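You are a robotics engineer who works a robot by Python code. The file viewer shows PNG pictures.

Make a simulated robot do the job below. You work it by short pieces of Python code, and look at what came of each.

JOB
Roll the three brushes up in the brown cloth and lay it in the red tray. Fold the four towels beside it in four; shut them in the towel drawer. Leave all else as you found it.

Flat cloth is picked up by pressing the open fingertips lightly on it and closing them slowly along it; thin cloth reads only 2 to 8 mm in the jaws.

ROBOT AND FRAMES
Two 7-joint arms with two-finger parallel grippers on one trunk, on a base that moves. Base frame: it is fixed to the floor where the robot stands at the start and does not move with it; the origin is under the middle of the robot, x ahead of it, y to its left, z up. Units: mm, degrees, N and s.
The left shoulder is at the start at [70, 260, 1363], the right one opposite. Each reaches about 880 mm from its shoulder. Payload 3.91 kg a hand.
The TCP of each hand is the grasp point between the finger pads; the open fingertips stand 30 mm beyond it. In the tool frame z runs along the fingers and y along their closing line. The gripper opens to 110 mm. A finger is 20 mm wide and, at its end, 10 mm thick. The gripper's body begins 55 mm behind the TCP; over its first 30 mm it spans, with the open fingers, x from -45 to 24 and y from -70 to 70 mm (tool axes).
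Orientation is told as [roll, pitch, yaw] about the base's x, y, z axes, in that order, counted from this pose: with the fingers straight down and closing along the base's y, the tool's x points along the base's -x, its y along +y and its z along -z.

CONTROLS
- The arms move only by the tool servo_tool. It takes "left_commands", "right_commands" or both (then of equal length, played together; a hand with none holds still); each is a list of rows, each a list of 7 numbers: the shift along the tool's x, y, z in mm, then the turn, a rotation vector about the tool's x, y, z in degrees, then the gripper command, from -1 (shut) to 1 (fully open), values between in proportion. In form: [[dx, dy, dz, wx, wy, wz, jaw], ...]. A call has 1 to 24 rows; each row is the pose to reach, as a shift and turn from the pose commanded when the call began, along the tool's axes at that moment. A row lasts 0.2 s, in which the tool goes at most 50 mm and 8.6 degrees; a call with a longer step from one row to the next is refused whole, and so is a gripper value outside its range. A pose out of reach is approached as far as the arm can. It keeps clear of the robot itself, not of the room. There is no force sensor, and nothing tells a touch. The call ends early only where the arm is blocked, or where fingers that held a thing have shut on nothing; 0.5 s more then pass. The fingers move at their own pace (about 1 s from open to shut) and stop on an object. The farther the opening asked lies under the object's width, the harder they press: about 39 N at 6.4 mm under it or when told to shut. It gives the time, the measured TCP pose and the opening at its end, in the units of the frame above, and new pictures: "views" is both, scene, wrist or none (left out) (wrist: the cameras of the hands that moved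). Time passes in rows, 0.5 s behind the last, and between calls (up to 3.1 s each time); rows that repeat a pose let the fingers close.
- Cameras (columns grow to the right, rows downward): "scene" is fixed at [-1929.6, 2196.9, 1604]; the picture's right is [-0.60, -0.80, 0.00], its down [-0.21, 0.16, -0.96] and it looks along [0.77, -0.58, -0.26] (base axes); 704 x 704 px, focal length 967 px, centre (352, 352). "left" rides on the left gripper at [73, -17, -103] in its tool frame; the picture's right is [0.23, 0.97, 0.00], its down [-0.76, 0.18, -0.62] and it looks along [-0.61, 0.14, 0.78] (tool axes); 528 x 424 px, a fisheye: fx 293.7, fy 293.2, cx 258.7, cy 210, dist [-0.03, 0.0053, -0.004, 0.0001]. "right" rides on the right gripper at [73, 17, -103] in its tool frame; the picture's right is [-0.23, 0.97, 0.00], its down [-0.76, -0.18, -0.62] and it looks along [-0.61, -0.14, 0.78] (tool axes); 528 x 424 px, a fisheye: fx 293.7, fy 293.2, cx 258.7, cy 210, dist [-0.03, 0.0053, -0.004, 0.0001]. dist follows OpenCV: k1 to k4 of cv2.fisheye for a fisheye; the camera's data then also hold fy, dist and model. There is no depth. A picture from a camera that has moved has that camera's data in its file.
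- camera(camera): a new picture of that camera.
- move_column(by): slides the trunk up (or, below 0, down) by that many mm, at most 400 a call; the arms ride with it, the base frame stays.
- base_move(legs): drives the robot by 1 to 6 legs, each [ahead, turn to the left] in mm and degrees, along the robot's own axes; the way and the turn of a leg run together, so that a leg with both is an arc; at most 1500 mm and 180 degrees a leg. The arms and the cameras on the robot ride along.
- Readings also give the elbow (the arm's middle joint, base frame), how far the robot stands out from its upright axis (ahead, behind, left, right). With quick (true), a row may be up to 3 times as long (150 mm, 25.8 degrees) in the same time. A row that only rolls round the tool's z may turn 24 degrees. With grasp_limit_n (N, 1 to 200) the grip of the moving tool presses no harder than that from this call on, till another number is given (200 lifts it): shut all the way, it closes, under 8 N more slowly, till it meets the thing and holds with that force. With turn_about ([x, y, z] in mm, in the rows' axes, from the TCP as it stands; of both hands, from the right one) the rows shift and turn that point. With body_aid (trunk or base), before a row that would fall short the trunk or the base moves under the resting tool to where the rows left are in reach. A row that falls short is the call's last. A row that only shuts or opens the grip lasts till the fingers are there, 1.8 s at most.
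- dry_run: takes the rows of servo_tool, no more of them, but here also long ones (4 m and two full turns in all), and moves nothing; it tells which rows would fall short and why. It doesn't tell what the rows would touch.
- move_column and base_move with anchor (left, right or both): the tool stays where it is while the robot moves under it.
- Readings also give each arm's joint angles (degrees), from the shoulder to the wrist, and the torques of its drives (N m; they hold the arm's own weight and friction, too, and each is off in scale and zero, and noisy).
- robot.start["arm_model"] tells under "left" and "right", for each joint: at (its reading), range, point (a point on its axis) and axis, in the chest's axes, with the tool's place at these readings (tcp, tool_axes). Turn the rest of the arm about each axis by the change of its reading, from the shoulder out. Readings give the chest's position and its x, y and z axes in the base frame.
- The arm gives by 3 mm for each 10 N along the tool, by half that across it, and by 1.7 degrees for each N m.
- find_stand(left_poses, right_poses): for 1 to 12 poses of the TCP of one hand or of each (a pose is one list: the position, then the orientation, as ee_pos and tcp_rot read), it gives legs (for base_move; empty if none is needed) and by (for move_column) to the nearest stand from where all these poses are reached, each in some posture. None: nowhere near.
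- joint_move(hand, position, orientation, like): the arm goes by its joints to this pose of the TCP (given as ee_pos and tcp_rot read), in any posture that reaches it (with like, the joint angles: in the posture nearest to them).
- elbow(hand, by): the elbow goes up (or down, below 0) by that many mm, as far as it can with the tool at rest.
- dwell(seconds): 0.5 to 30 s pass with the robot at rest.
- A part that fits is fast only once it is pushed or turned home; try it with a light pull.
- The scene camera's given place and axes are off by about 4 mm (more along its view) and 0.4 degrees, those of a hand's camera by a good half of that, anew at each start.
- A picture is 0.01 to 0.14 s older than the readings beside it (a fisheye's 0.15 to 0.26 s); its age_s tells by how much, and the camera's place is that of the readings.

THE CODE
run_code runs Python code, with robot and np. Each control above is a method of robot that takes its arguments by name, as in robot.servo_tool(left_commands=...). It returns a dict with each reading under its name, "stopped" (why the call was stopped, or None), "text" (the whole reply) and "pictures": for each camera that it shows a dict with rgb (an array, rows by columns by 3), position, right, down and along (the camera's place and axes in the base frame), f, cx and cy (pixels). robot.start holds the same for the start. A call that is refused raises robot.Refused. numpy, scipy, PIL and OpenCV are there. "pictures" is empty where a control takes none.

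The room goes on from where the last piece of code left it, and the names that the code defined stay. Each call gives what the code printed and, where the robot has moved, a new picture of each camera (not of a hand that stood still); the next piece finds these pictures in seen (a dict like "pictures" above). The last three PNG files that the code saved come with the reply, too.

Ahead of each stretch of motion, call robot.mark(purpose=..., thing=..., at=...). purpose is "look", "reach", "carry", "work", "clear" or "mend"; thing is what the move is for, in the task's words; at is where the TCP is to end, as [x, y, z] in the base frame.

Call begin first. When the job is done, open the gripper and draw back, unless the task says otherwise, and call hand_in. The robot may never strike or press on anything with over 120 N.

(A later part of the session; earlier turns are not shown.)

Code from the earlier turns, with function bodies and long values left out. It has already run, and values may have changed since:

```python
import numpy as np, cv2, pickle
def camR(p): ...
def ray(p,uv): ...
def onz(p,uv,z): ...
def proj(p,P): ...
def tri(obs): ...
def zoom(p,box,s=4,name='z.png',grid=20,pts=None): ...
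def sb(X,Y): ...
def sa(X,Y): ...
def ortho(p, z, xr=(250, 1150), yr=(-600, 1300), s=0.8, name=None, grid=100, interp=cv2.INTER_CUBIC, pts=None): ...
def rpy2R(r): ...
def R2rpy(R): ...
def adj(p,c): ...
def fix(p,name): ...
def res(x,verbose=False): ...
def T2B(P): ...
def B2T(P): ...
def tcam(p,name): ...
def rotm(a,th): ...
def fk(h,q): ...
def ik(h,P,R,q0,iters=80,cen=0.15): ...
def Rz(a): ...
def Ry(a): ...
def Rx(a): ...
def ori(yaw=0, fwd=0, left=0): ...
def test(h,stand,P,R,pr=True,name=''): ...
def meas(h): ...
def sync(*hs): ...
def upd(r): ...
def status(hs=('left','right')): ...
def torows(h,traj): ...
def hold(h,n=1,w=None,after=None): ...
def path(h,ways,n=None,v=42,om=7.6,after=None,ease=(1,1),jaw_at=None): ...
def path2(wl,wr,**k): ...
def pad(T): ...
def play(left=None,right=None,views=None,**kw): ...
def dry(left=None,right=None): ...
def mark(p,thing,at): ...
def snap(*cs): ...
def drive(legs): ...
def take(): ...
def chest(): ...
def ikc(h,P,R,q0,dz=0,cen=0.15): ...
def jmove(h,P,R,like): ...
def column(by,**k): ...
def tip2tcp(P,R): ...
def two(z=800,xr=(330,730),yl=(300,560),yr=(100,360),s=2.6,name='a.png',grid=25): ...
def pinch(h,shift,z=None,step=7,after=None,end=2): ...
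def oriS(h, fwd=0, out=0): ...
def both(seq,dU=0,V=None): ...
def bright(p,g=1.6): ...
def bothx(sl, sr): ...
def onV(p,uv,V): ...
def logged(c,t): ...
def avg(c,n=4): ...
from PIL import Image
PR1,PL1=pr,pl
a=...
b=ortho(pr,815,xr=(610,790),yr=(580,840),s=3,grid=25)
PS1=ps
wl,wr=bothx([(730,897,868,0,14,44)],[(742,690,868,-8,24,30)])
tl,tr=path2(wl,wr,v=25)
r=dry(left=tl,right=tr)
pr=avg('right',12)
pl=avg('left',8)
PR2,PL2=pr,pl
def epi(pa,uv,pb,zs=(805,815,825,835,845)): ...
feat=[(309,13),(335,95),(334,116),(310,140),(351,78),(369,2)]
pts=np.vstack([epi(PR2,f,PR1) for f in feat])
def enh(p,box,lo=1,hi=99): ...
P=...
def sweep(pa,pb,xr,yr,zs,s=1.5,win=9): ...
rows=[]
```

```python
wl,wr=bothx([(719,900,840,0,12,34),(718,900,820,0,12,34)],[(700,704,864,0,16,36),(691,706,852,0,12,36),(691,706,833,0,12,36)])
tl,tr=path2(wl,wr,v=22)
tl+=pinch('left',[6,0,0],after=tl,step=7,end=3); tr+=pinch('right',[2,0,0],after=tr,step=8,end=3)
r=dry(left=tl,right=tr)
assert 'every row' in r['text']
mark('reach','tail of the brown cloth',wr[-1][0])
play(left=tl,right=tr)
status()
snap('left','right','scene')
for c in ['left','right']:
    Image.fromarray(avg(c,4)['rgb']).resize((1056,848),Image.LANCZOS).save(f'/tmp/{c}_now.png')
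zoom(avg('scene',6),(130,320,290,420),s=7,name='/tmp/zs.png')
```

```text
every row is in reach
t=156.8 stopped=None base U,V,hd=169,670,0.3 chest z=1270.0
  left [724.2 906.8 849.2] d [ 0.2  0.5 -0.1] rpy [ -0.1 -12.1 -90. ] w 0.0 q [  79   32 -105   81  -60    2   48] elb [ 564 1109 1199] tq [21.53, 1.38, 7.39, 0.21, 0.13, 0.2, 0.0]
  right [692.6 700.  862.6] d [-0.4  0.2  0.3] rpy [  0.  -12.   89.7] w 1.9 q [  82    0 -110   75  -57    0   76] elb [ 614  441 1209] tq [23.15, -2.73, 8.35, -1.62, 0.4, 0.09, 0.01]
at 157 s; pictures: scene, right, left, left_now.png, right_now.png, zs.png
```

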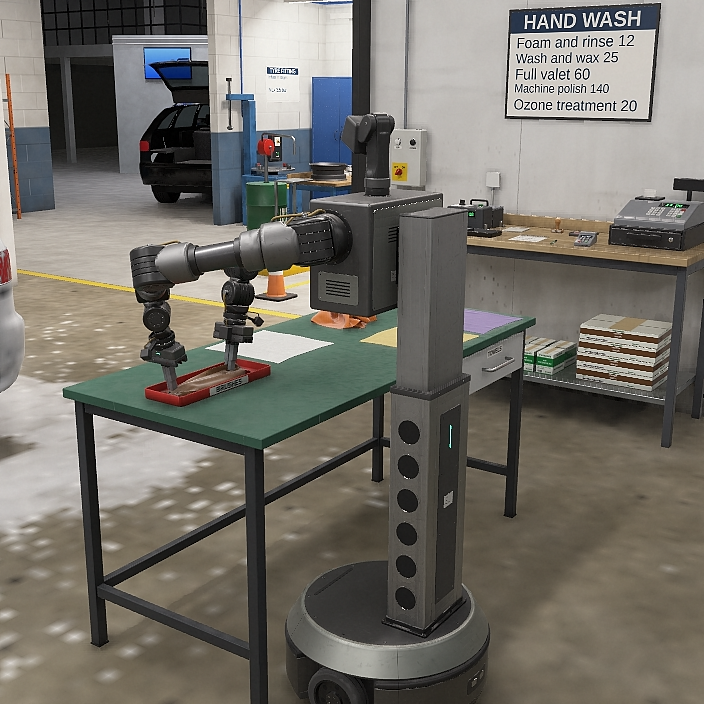

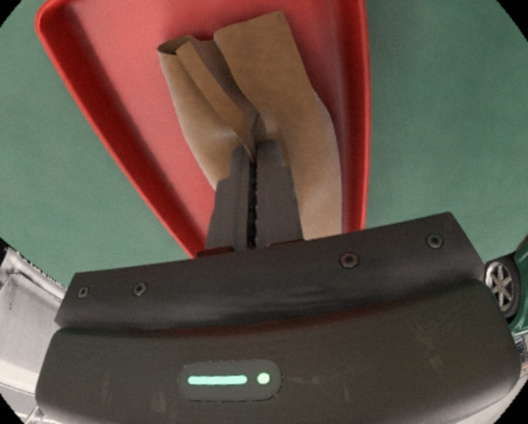

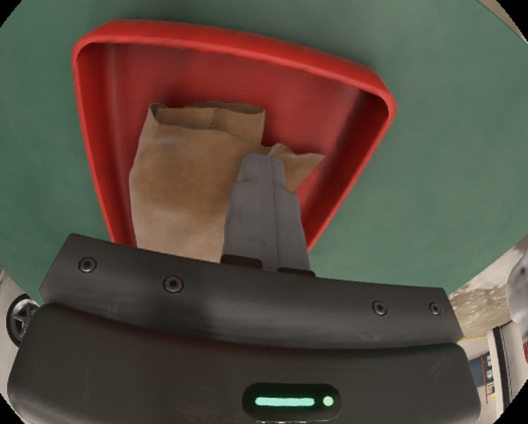

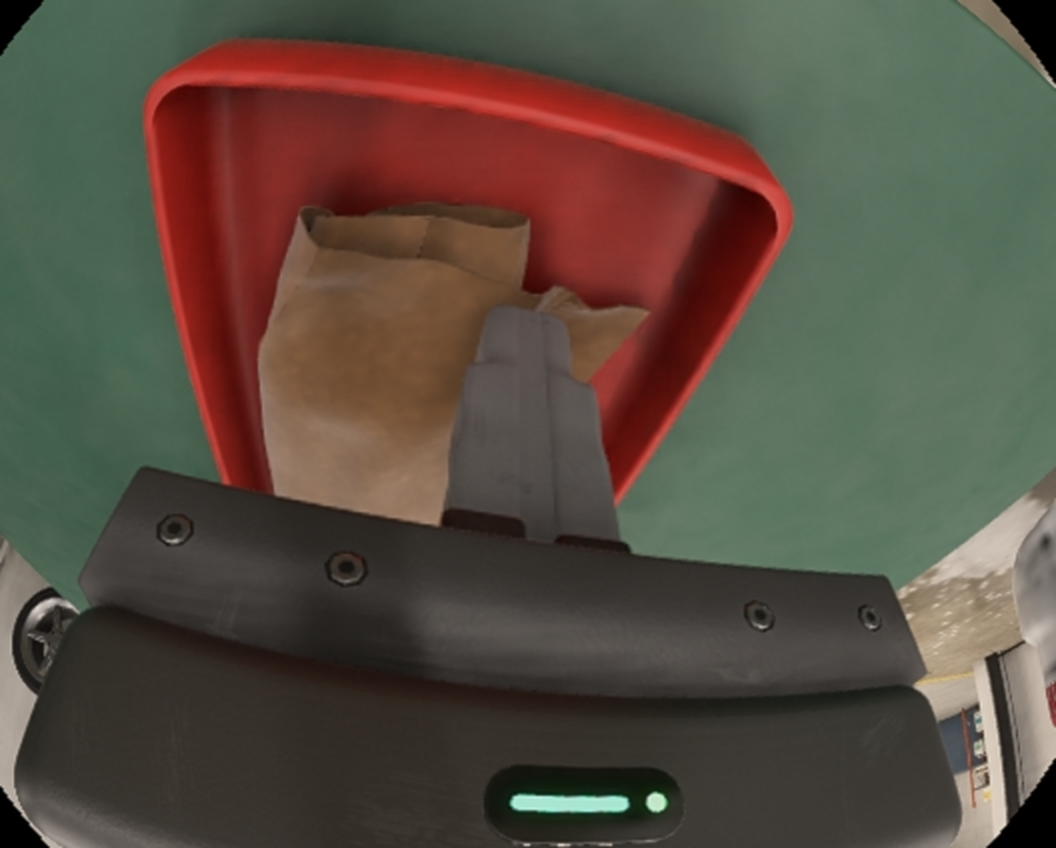

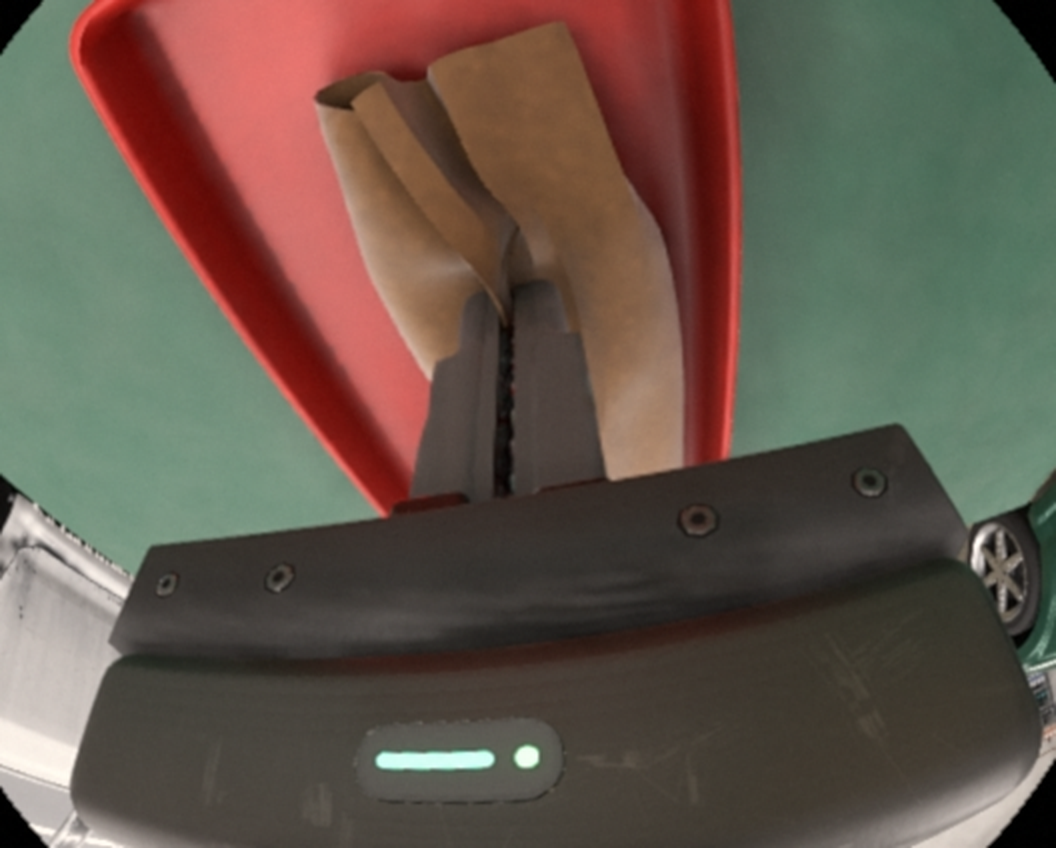

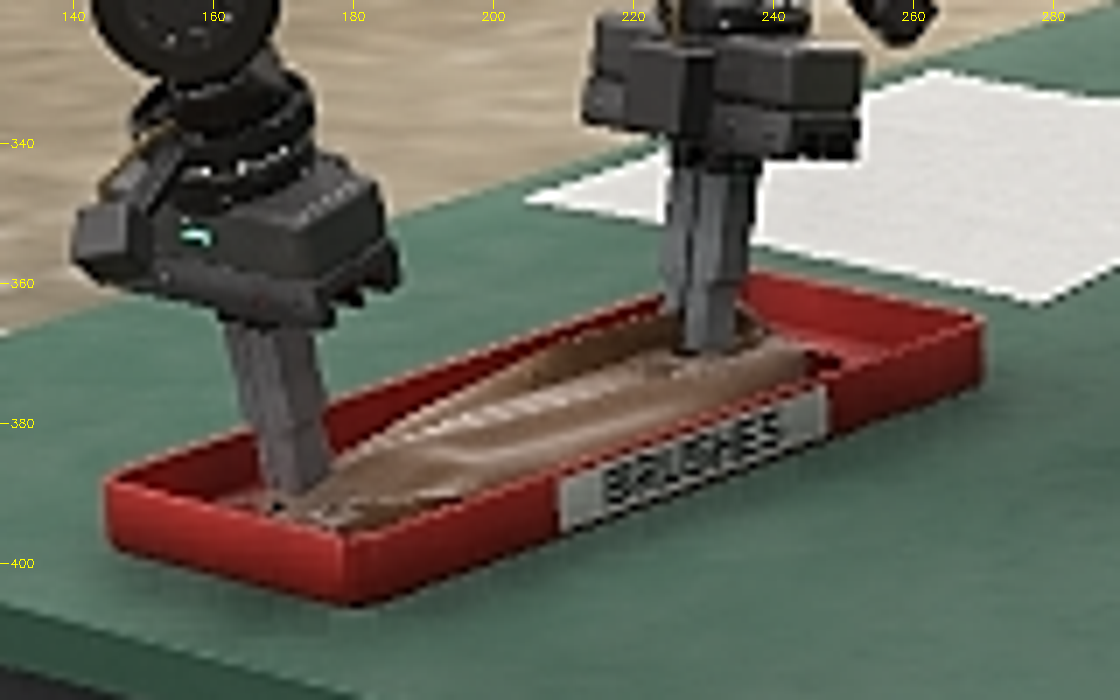

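```python
wl,wr=bothx([(712,912,858,0,14,30)],[(715,706,836,-5,12),(742,706,832,-10,12)])
tl,tr=path2(wl,wr,v=9)
r=dry(left=tl,right=tr)
assert 'every row' in r['text']
mark('work','tail of the brown cloth',wr[-1][0])
play(left=tl,right=tr)
status()
snap('left','right','scene')
pr=avg('right',6); pl=avg('left',6)
for c,p in [('left',pl),('right',pr)]:
    Image.fromarray(p['rgb']).resize((1056,848),Image.LANCZOS).save(f'/tmp/{c}_now.png')
a=ortho(bright(pl,1.3),815,xr=(610,790),yr=(720,980),s=3,grid=25)
b=ortho(pr,815,xr=(610,790),yr=(580,840),s=3,grid=25)
c=zoom(avg('scene',6),(130,335,286,410),s=10,name=None)
Image.fromarray(np.vstack([np.hstack([a,b]),c])).save('/tmp/o.png')
```

```text
every row is in reach
t=158.9 stopped=None base U,V,hd=169,670,0.3 chest z=1268.5
  left [711.8 919.3 887.5] d [-0.2  0.1  0.4] rpy [  0. -14. -90.] w 28.9 q [  83   37 -104   89  -61    4   51] elb [ 551 1138 1223] tq [20.33, 1.33, 7.65, -0.26, 0.23, 0.32, -0.14]
  right [746.8 700.7 861.5] d [-0.3  0.9  0.6] rpy [ 10.2 -11.7  87.9] w 1.9 q [  82  -12 -118   40  -61   29   60] elb [ 599  516 1202] tq [24.05, -2.88, 4.61, -2.98, 0.29, 0.22, 0.05]
at 159 s; pictures: scene, right, left, left_now.png, right_now.png, o.png
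```

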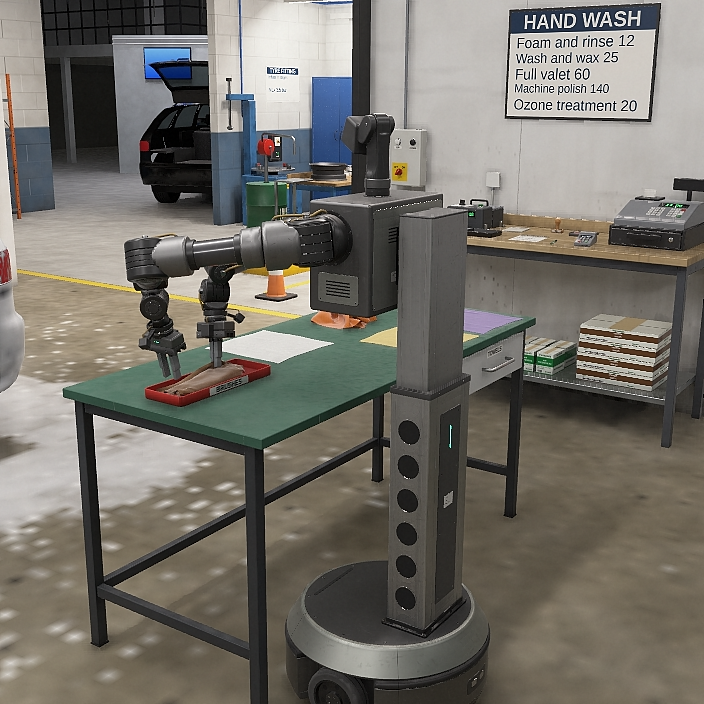

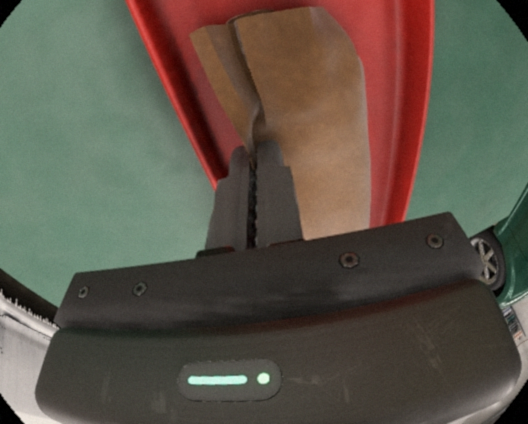

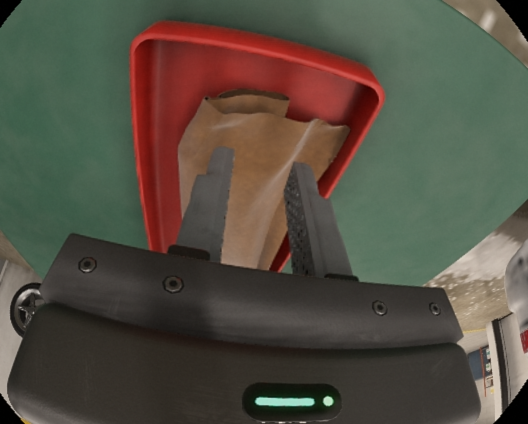

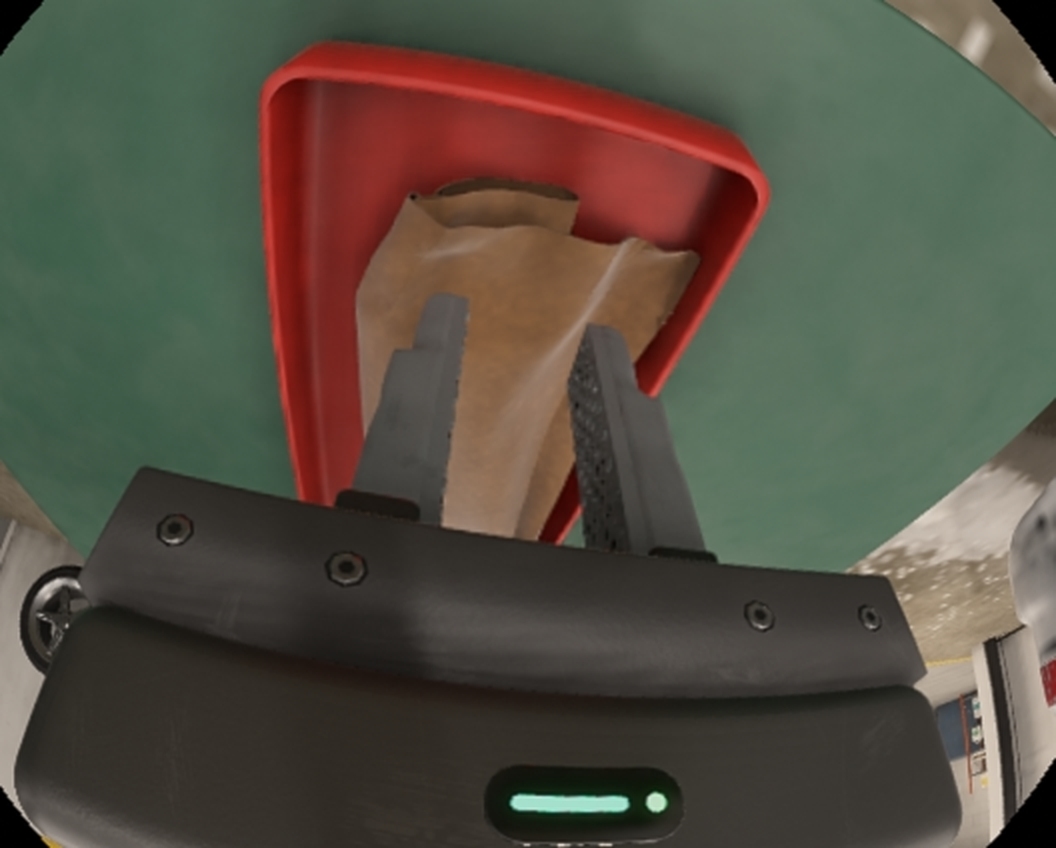

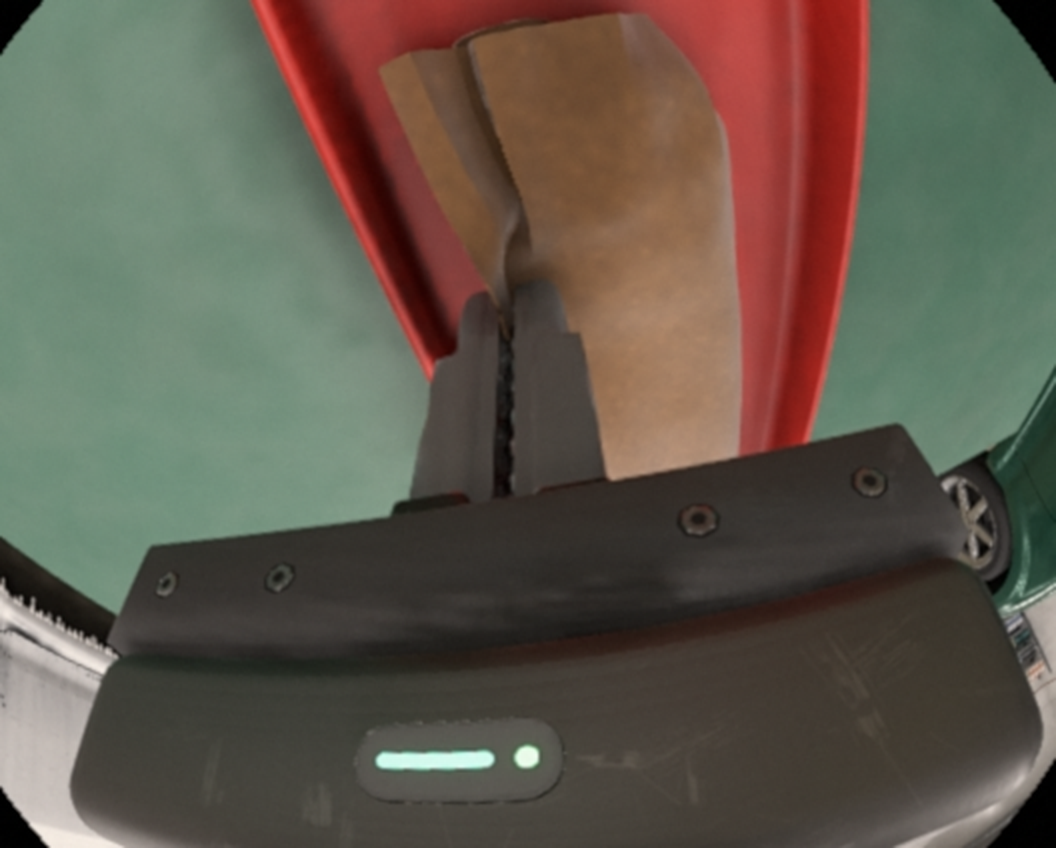

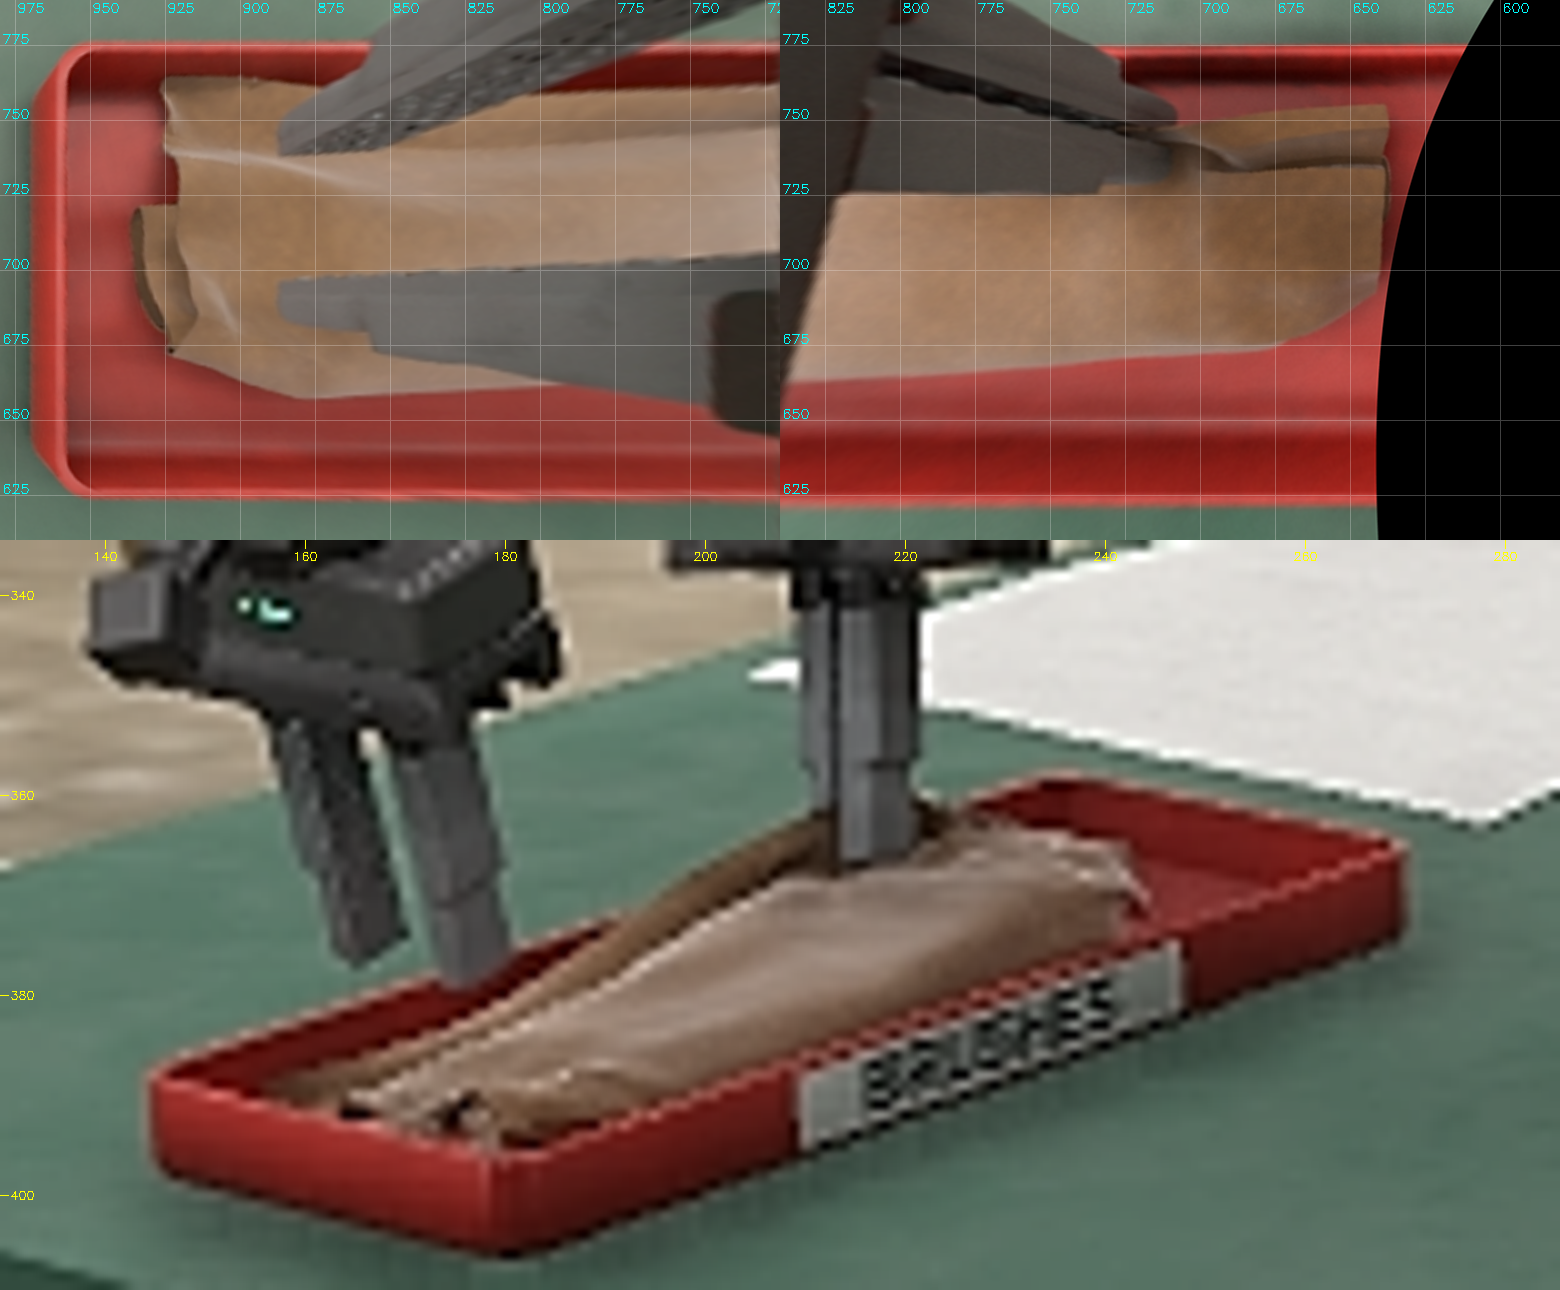

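```python
wl,wr=bothx([(697,911,848,0,8,68)],[(744,704,850,-8,12,22),(728,672,862,-3,9,50),(711,650,848,0,6,64)])
tr=hold('right',3,w=18)
tr+=path('right',wr,after=tr,v=22)
tl=path('left',wl,n=len(tr))
r=dry(left=tl,right=tr)
assert 'every row' in r['text']
mark('reach','ends of the brown cloth roll',wr[-1][0])
play(left=tl,right=tr)
status()
def look2(z=815,xr=(610,790),yl=(720,980),yr=(580,840),box=(130,335,286,410)):
    global pl,pr
    snap('left','right','scene')
    pr=avg('right',6); pl=avg('left',6)
    for c,p in [('left',pl),('right',pr)]:
        Image.fromarray(p['rgb']).resize((1056,848),Image.LANCZOS).save(f'/tmp/{c}_now.png')
    a=ortho(bright(pl,1.3),z,xr=xr,yr=yl,s=3,grid=25)
    b=ortho(pr,z,xr=xr,yr=yr,s=3,grid=25)
    c=zoom(avg('scene',6),box,s=10,name=None)
    Image.fromarray(np.vstack([np.hstack([a,b]),c])).save('/tmp/o.png')
look2()
```

```text
every row is in reach
t=161.3 stopped=None base U,V,hd=169,670,0.3 chest z=1270.0
  left [697.  915.4 878. ] d [0.  0.2 0.3] rpy [  0.   -8.1 -90. ] w 67.0 q [  83   35 -106   92  -64   -2   56] elb [ 559 1125 1223] tq [21.34, 0.85, 7.32, 0.1, -0.01, 0.25, -0.13]
  right [711.4 647.  878.4] d [0.4 0.2 0.6] rpy [ 0.  -6.2 90. ] w 62.2 q [  86    3 -111   76  -62    2   74] elb [ 618  420 1230] tq [22.82, -1.66, 7.32, -1.75, 0.25, 0.06, 0.03]
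at 161 s; pictures: scene, right, left, left_now.png, right_now.png, o.png
```

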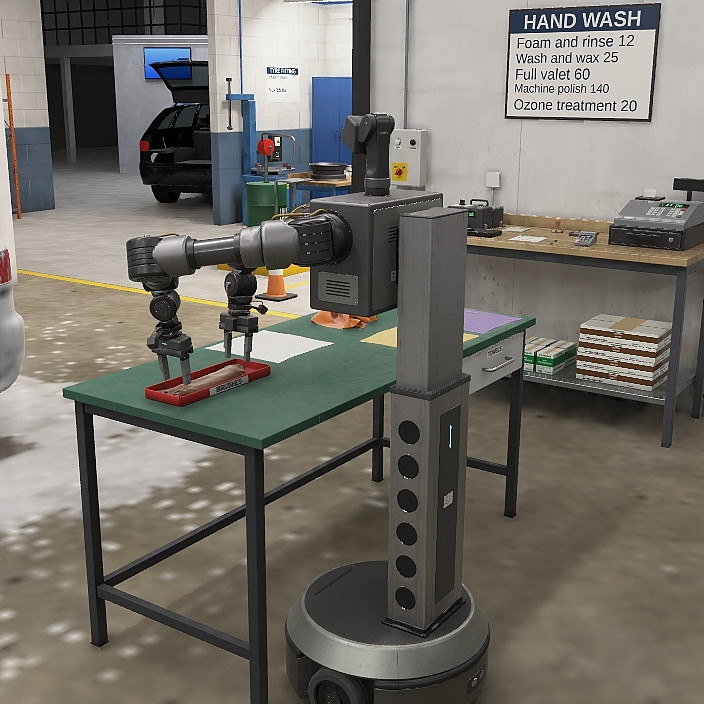

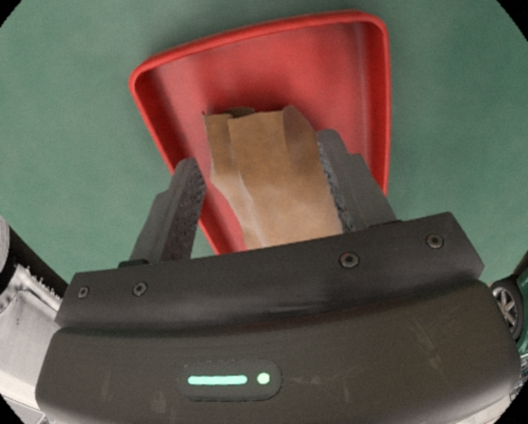

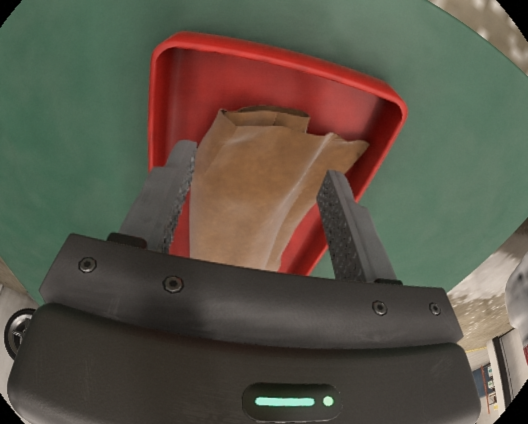

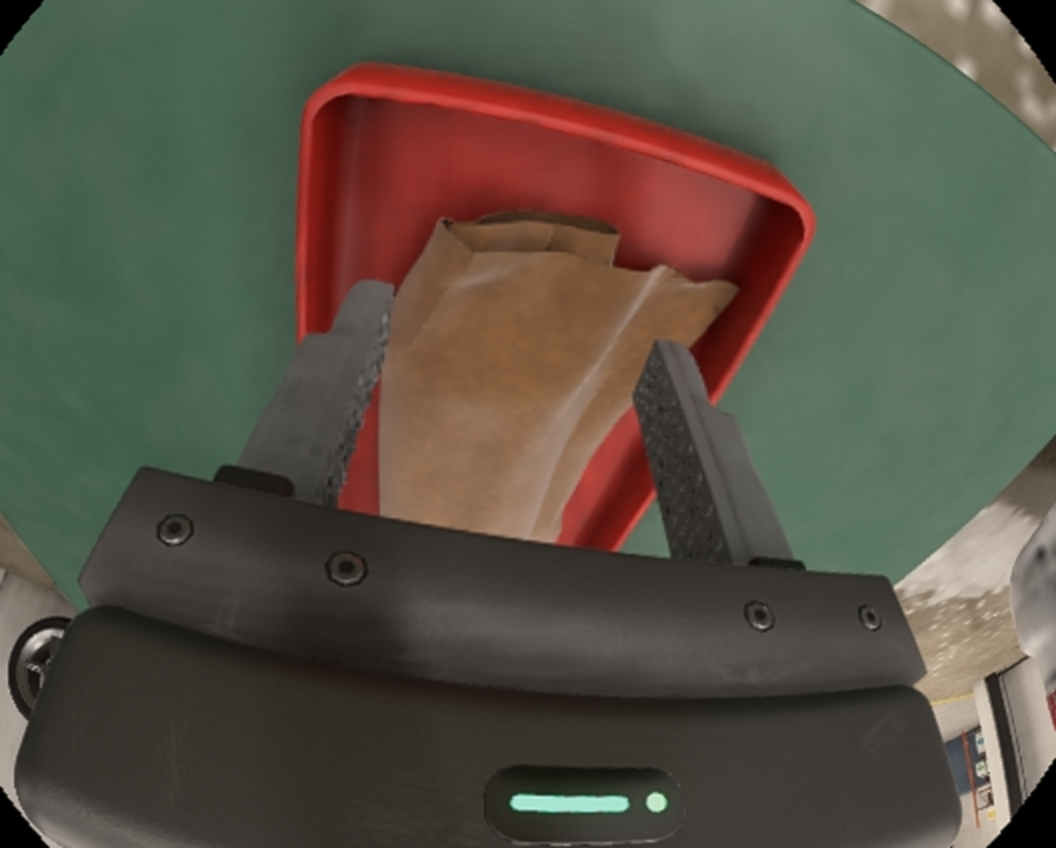

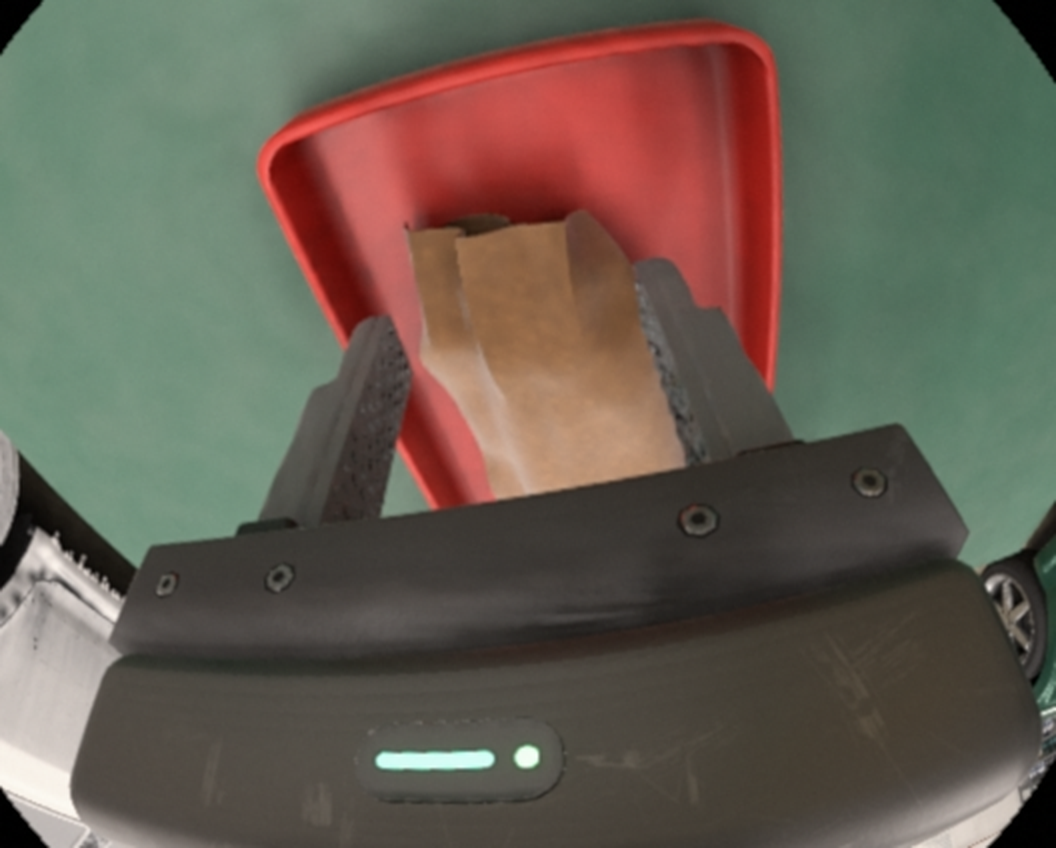

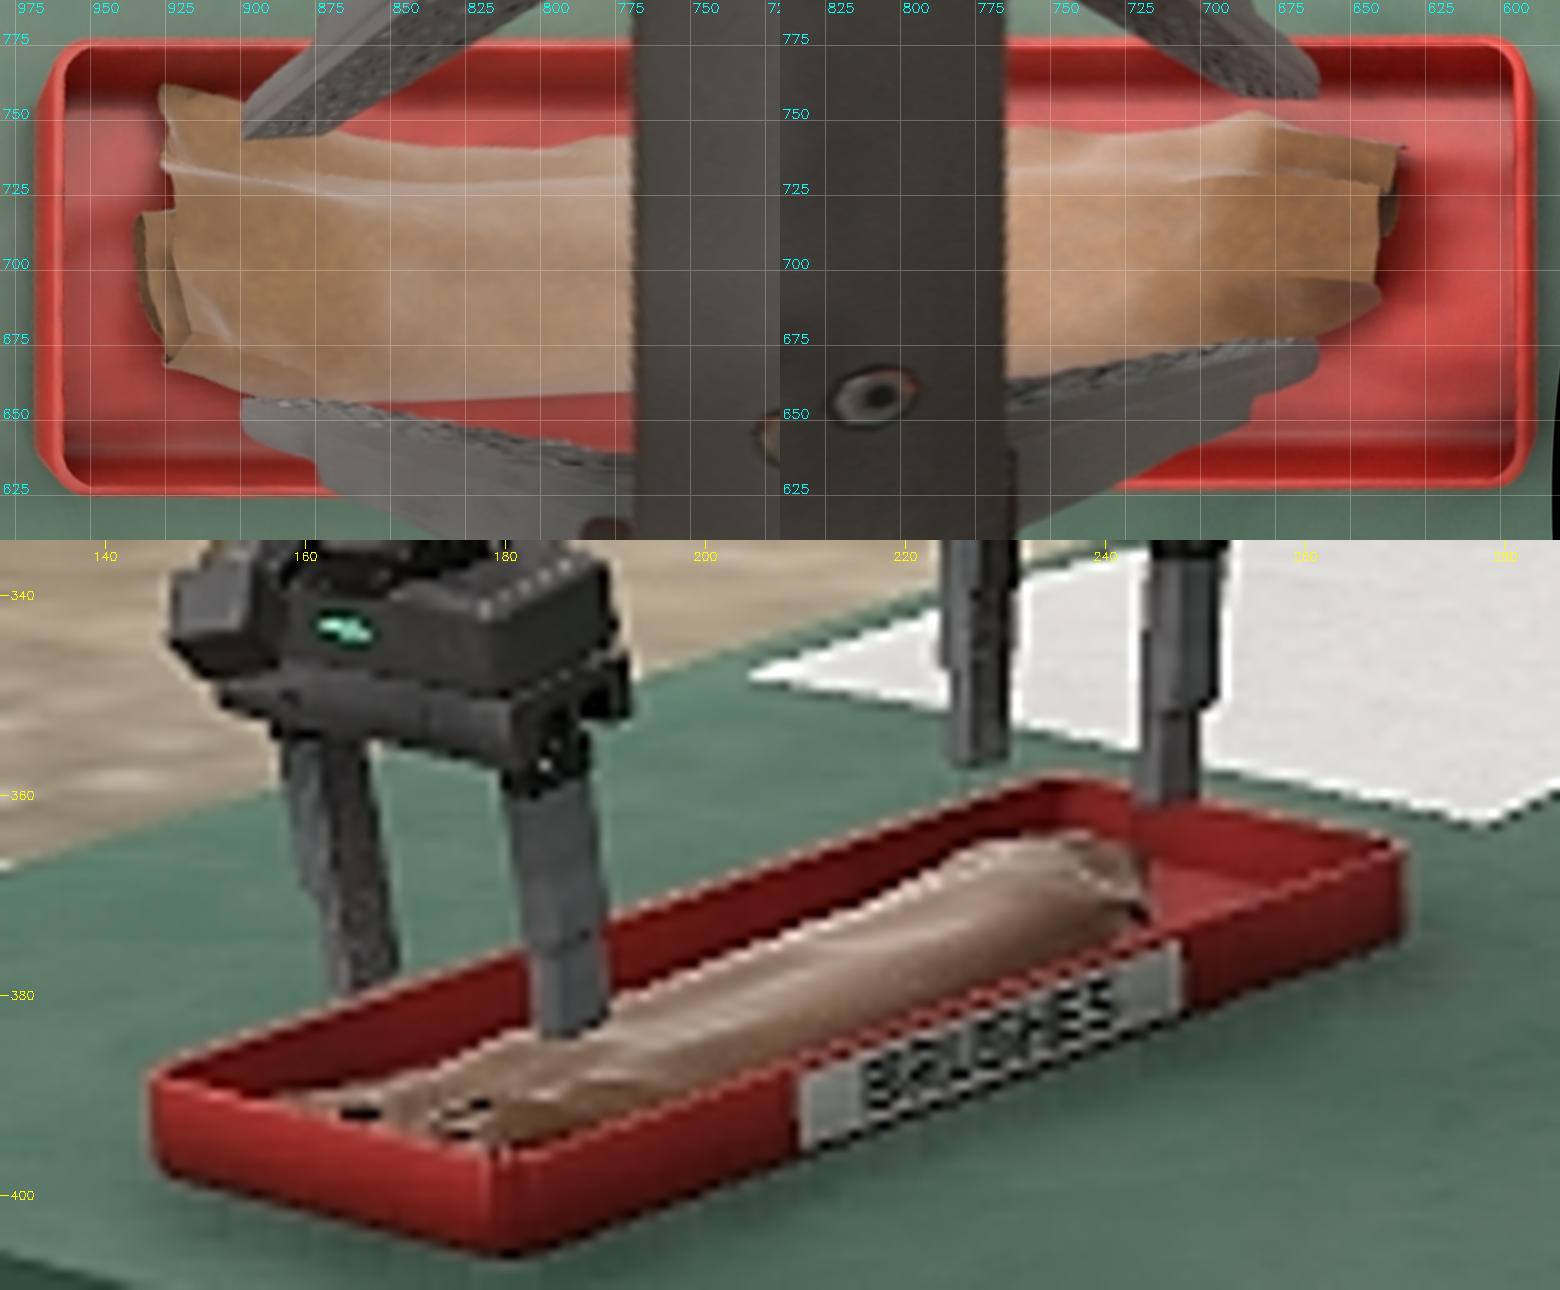

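```python
wl,wr=bothx([(694,911,828,0,6,68),(694,911,805.5,0,5,68)],[(713,651,828,0,5,66),(713,651,805.5,0,4,66)])
tl,tr=path2(wl,wr,v=16)
tl+=pinch('left',[0,0,0],after=tl,step=9,end=3); tr+=pinch('right',[-3,0,0],after=tr,step=9,end=3)
r=dry(left=tl,right=tr)
assert 'every row' in r['text']
mark('reach','ends of the brown cloth roll',wr[-1][0])
play(left=tl,right=tr)
status()
look2()
```

```text
every row is in reach
t=172.8 stopped=None base U,V,hd=169,670,0.3 chest z=1270.0
  left [694.2 913.3 836.4] d [ 0.2 -0.3  1. ] rpy [  0.3  -5.2 -90. ] w 4.1 q [  79   32 -107   88  -62   -6   55] elb [ 564 1108 1197] tq [19.44, 1.91, 5.48, -0.08, -0.24, 0.23, -0.1]
  right [709.8 649.7 835.7] d [-0.2  0.8  0.3] rpy [-0.2 -3.9 90.1] w 3.7 q [  81    0 -114   70  -61    1   72] elb [ 612  442 1201] tq [22.34, -1.75, 6.33, -1.85, 0.0, -0.1, 0.03]
at 173 s; pictures: scene, right, left, left_now.png, right_now.png, o.png
```

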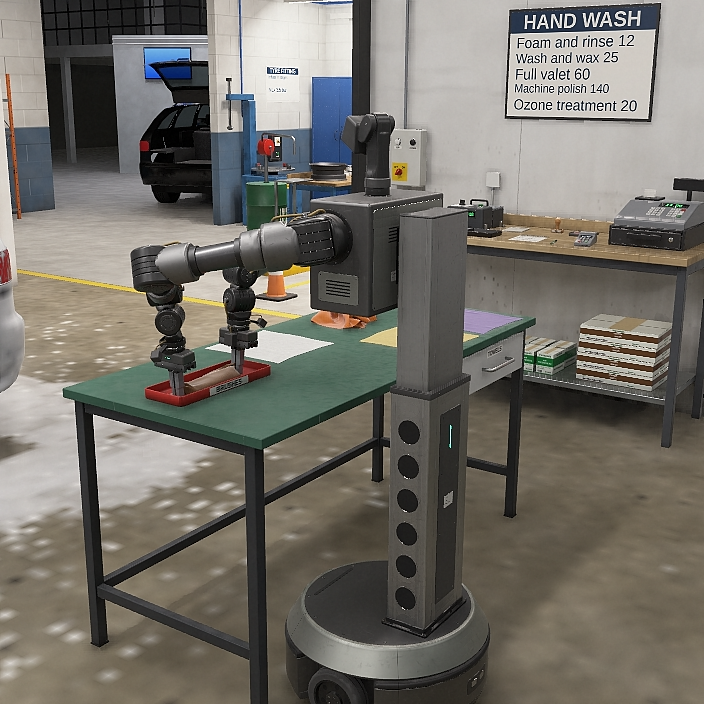

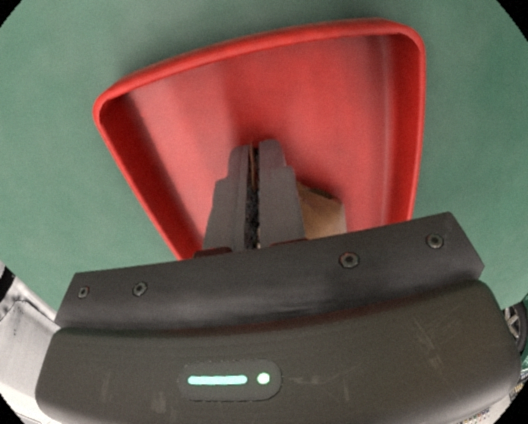

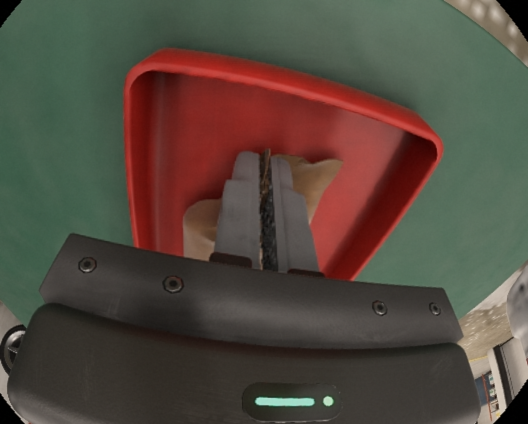

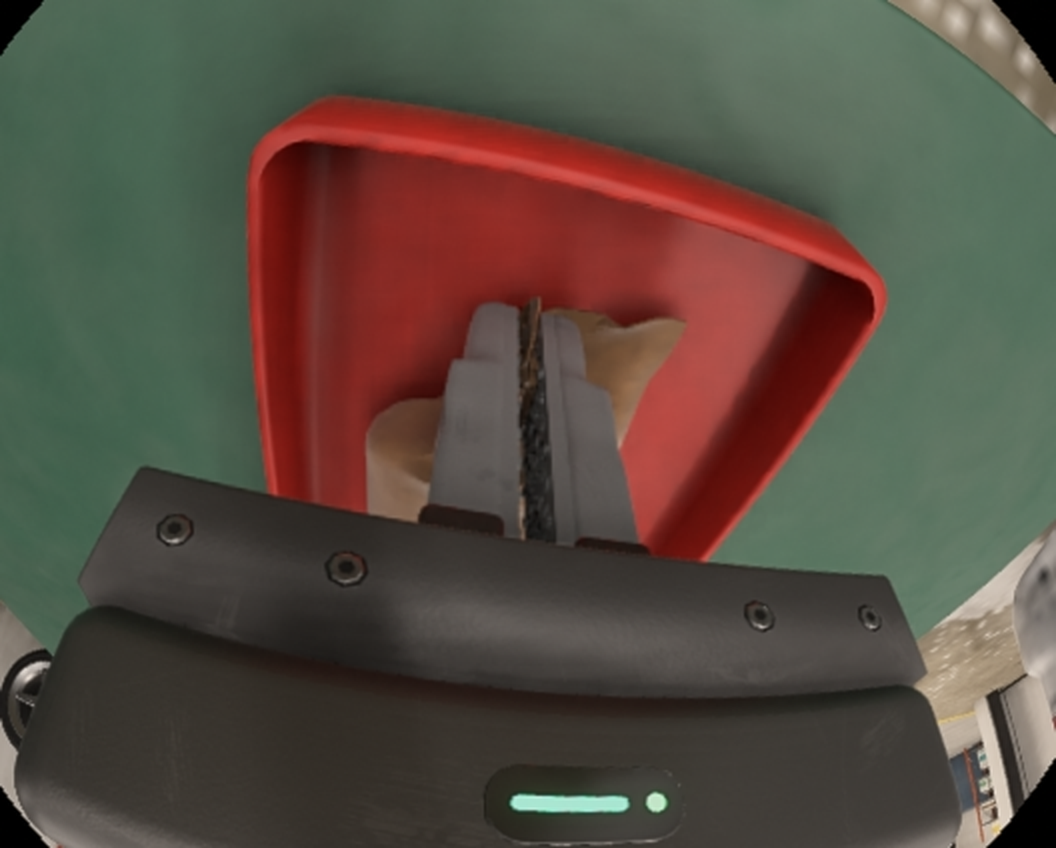

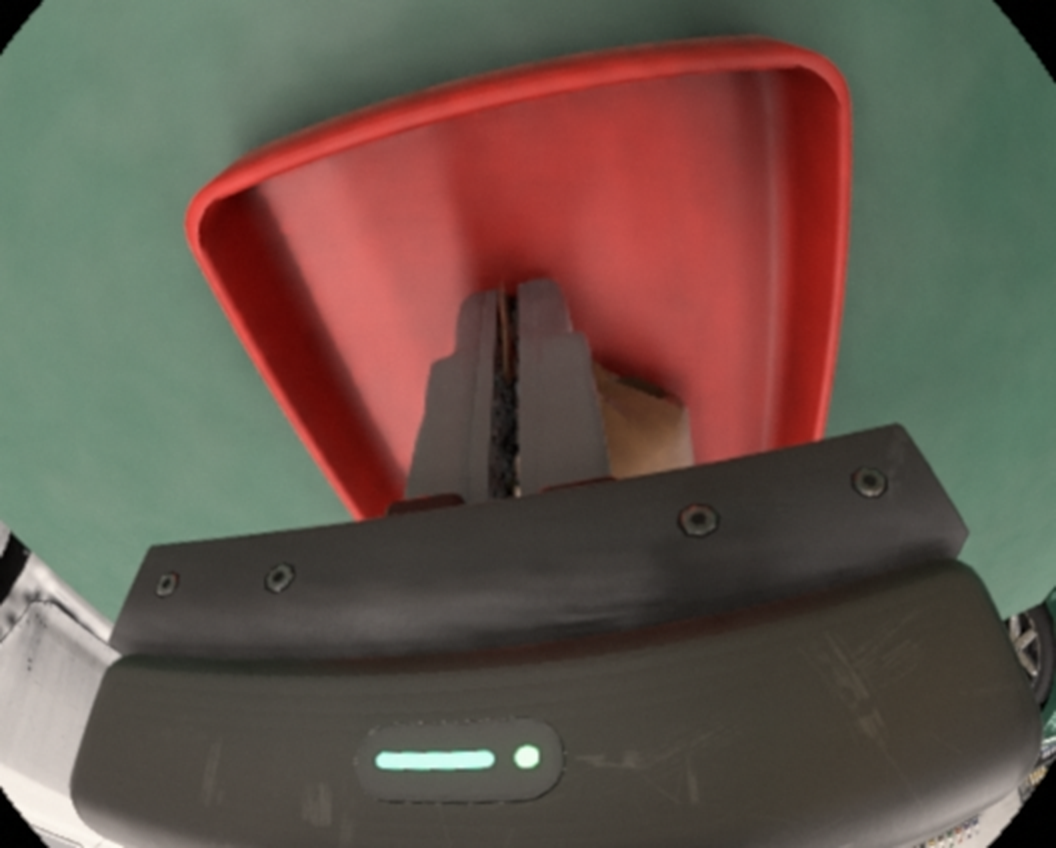

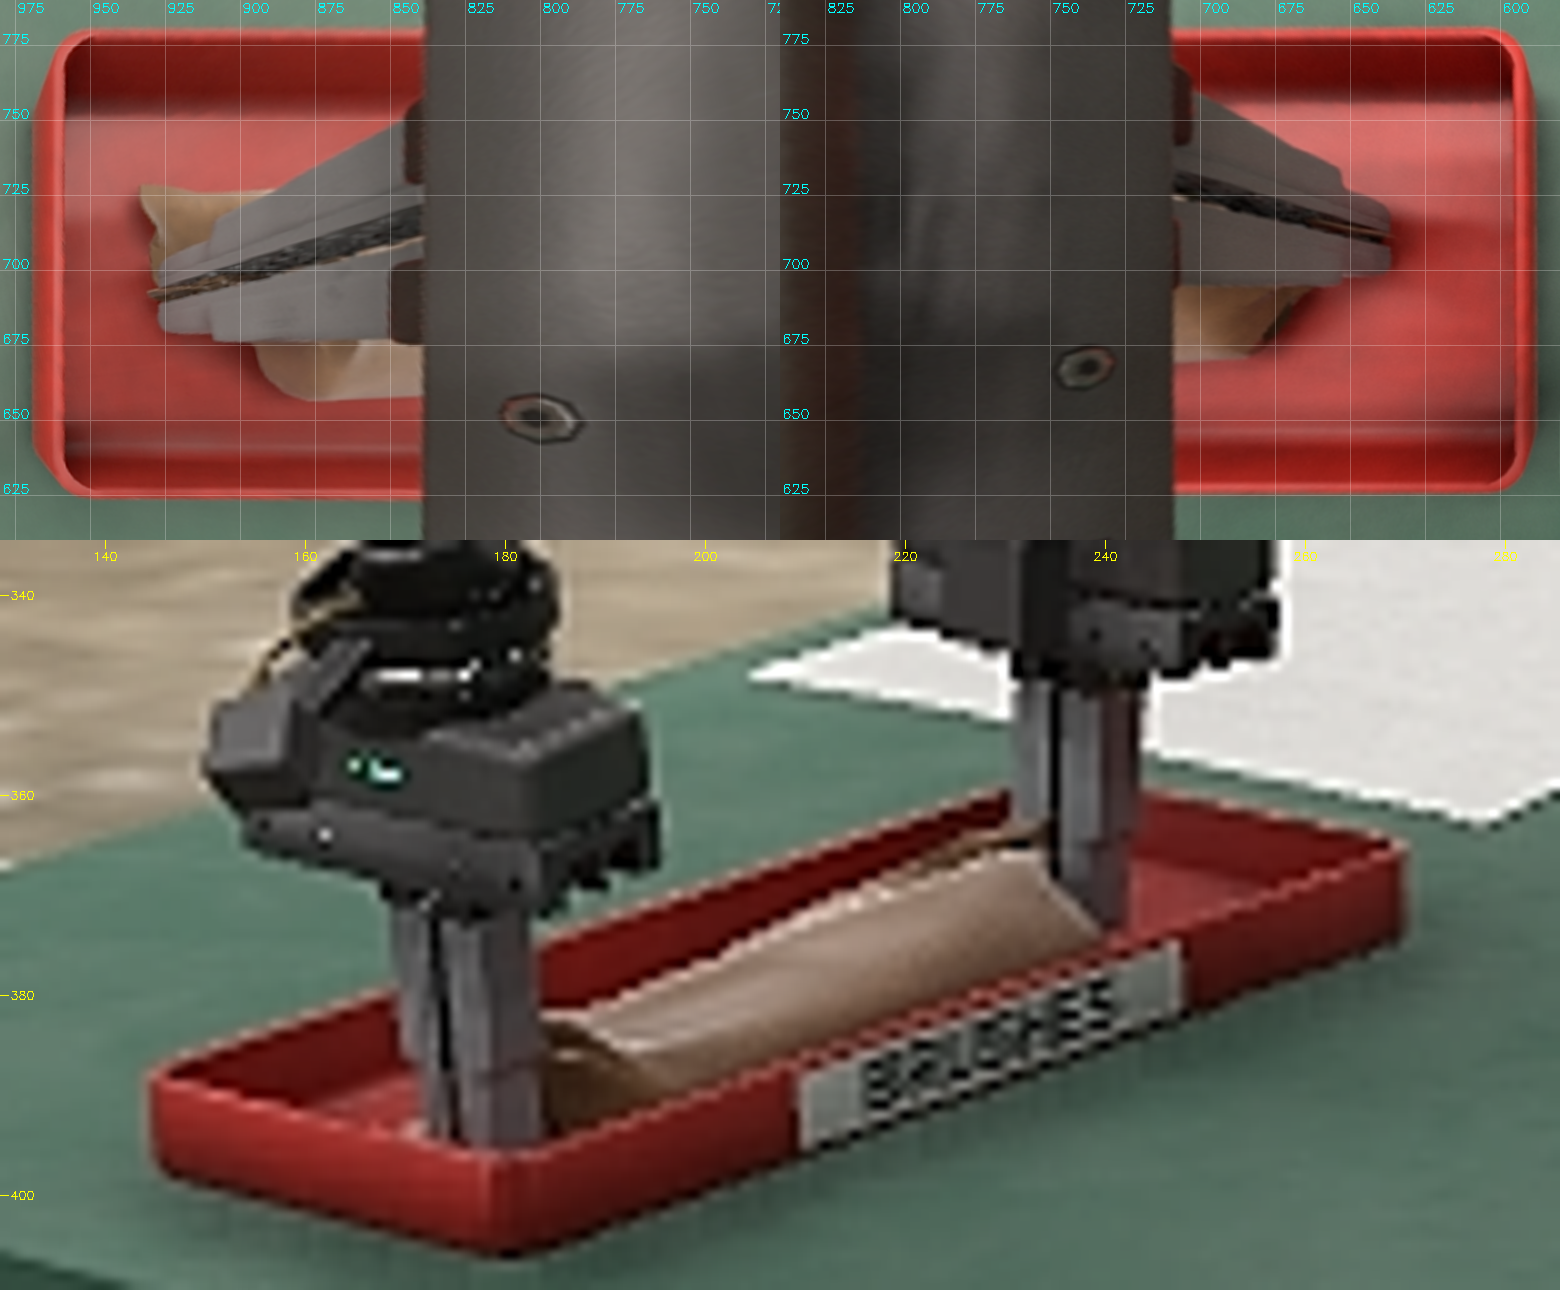

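```python
wl,wr=bothx([(688,912,825,2,8),(678,913,848,2,14)],[(698,650,825,2,8),(680,649,848,2,14)])
tl,tr=path2(wl,wr,v=11)
r=dry(left=tl,right=tr)
assert 'every row' in r['text']
mark('work','brown cloth roll',wr[-1][0])
play(left=tl,right=tr)
status()
look2(z=850)
```

```text
every row is in reach
t=174.6 stopped=None base U,V,hd=169,670,0.3 chest z=1268.8
  left [676.8 919.9 876.9] d [-0.2 -0.4 -0.2] rpy [  2.2 -13.8 -90.2] w 4.1 q [  82   41 -105   99  -58   -4   55] elb [ 535 1160 1216] tq [19.6, 2.09, 7.23, -0.15, -0.22, 0.14, -0.07]
  right [679.2 642.5 877.2] d [0.2 0.7 0.1] rpy [ -2.2 -13.9  90.8] w 3.7 q [  84   12 -108   90  -56   -6   77] elb [ 615  366 1217] tq [22.89, -0.33, 7.33, -0.99, 0.2, -0.01, 0.01]
at 175 s; pictures: scene, right, left, left_now.png, right_now.png, o.png
```

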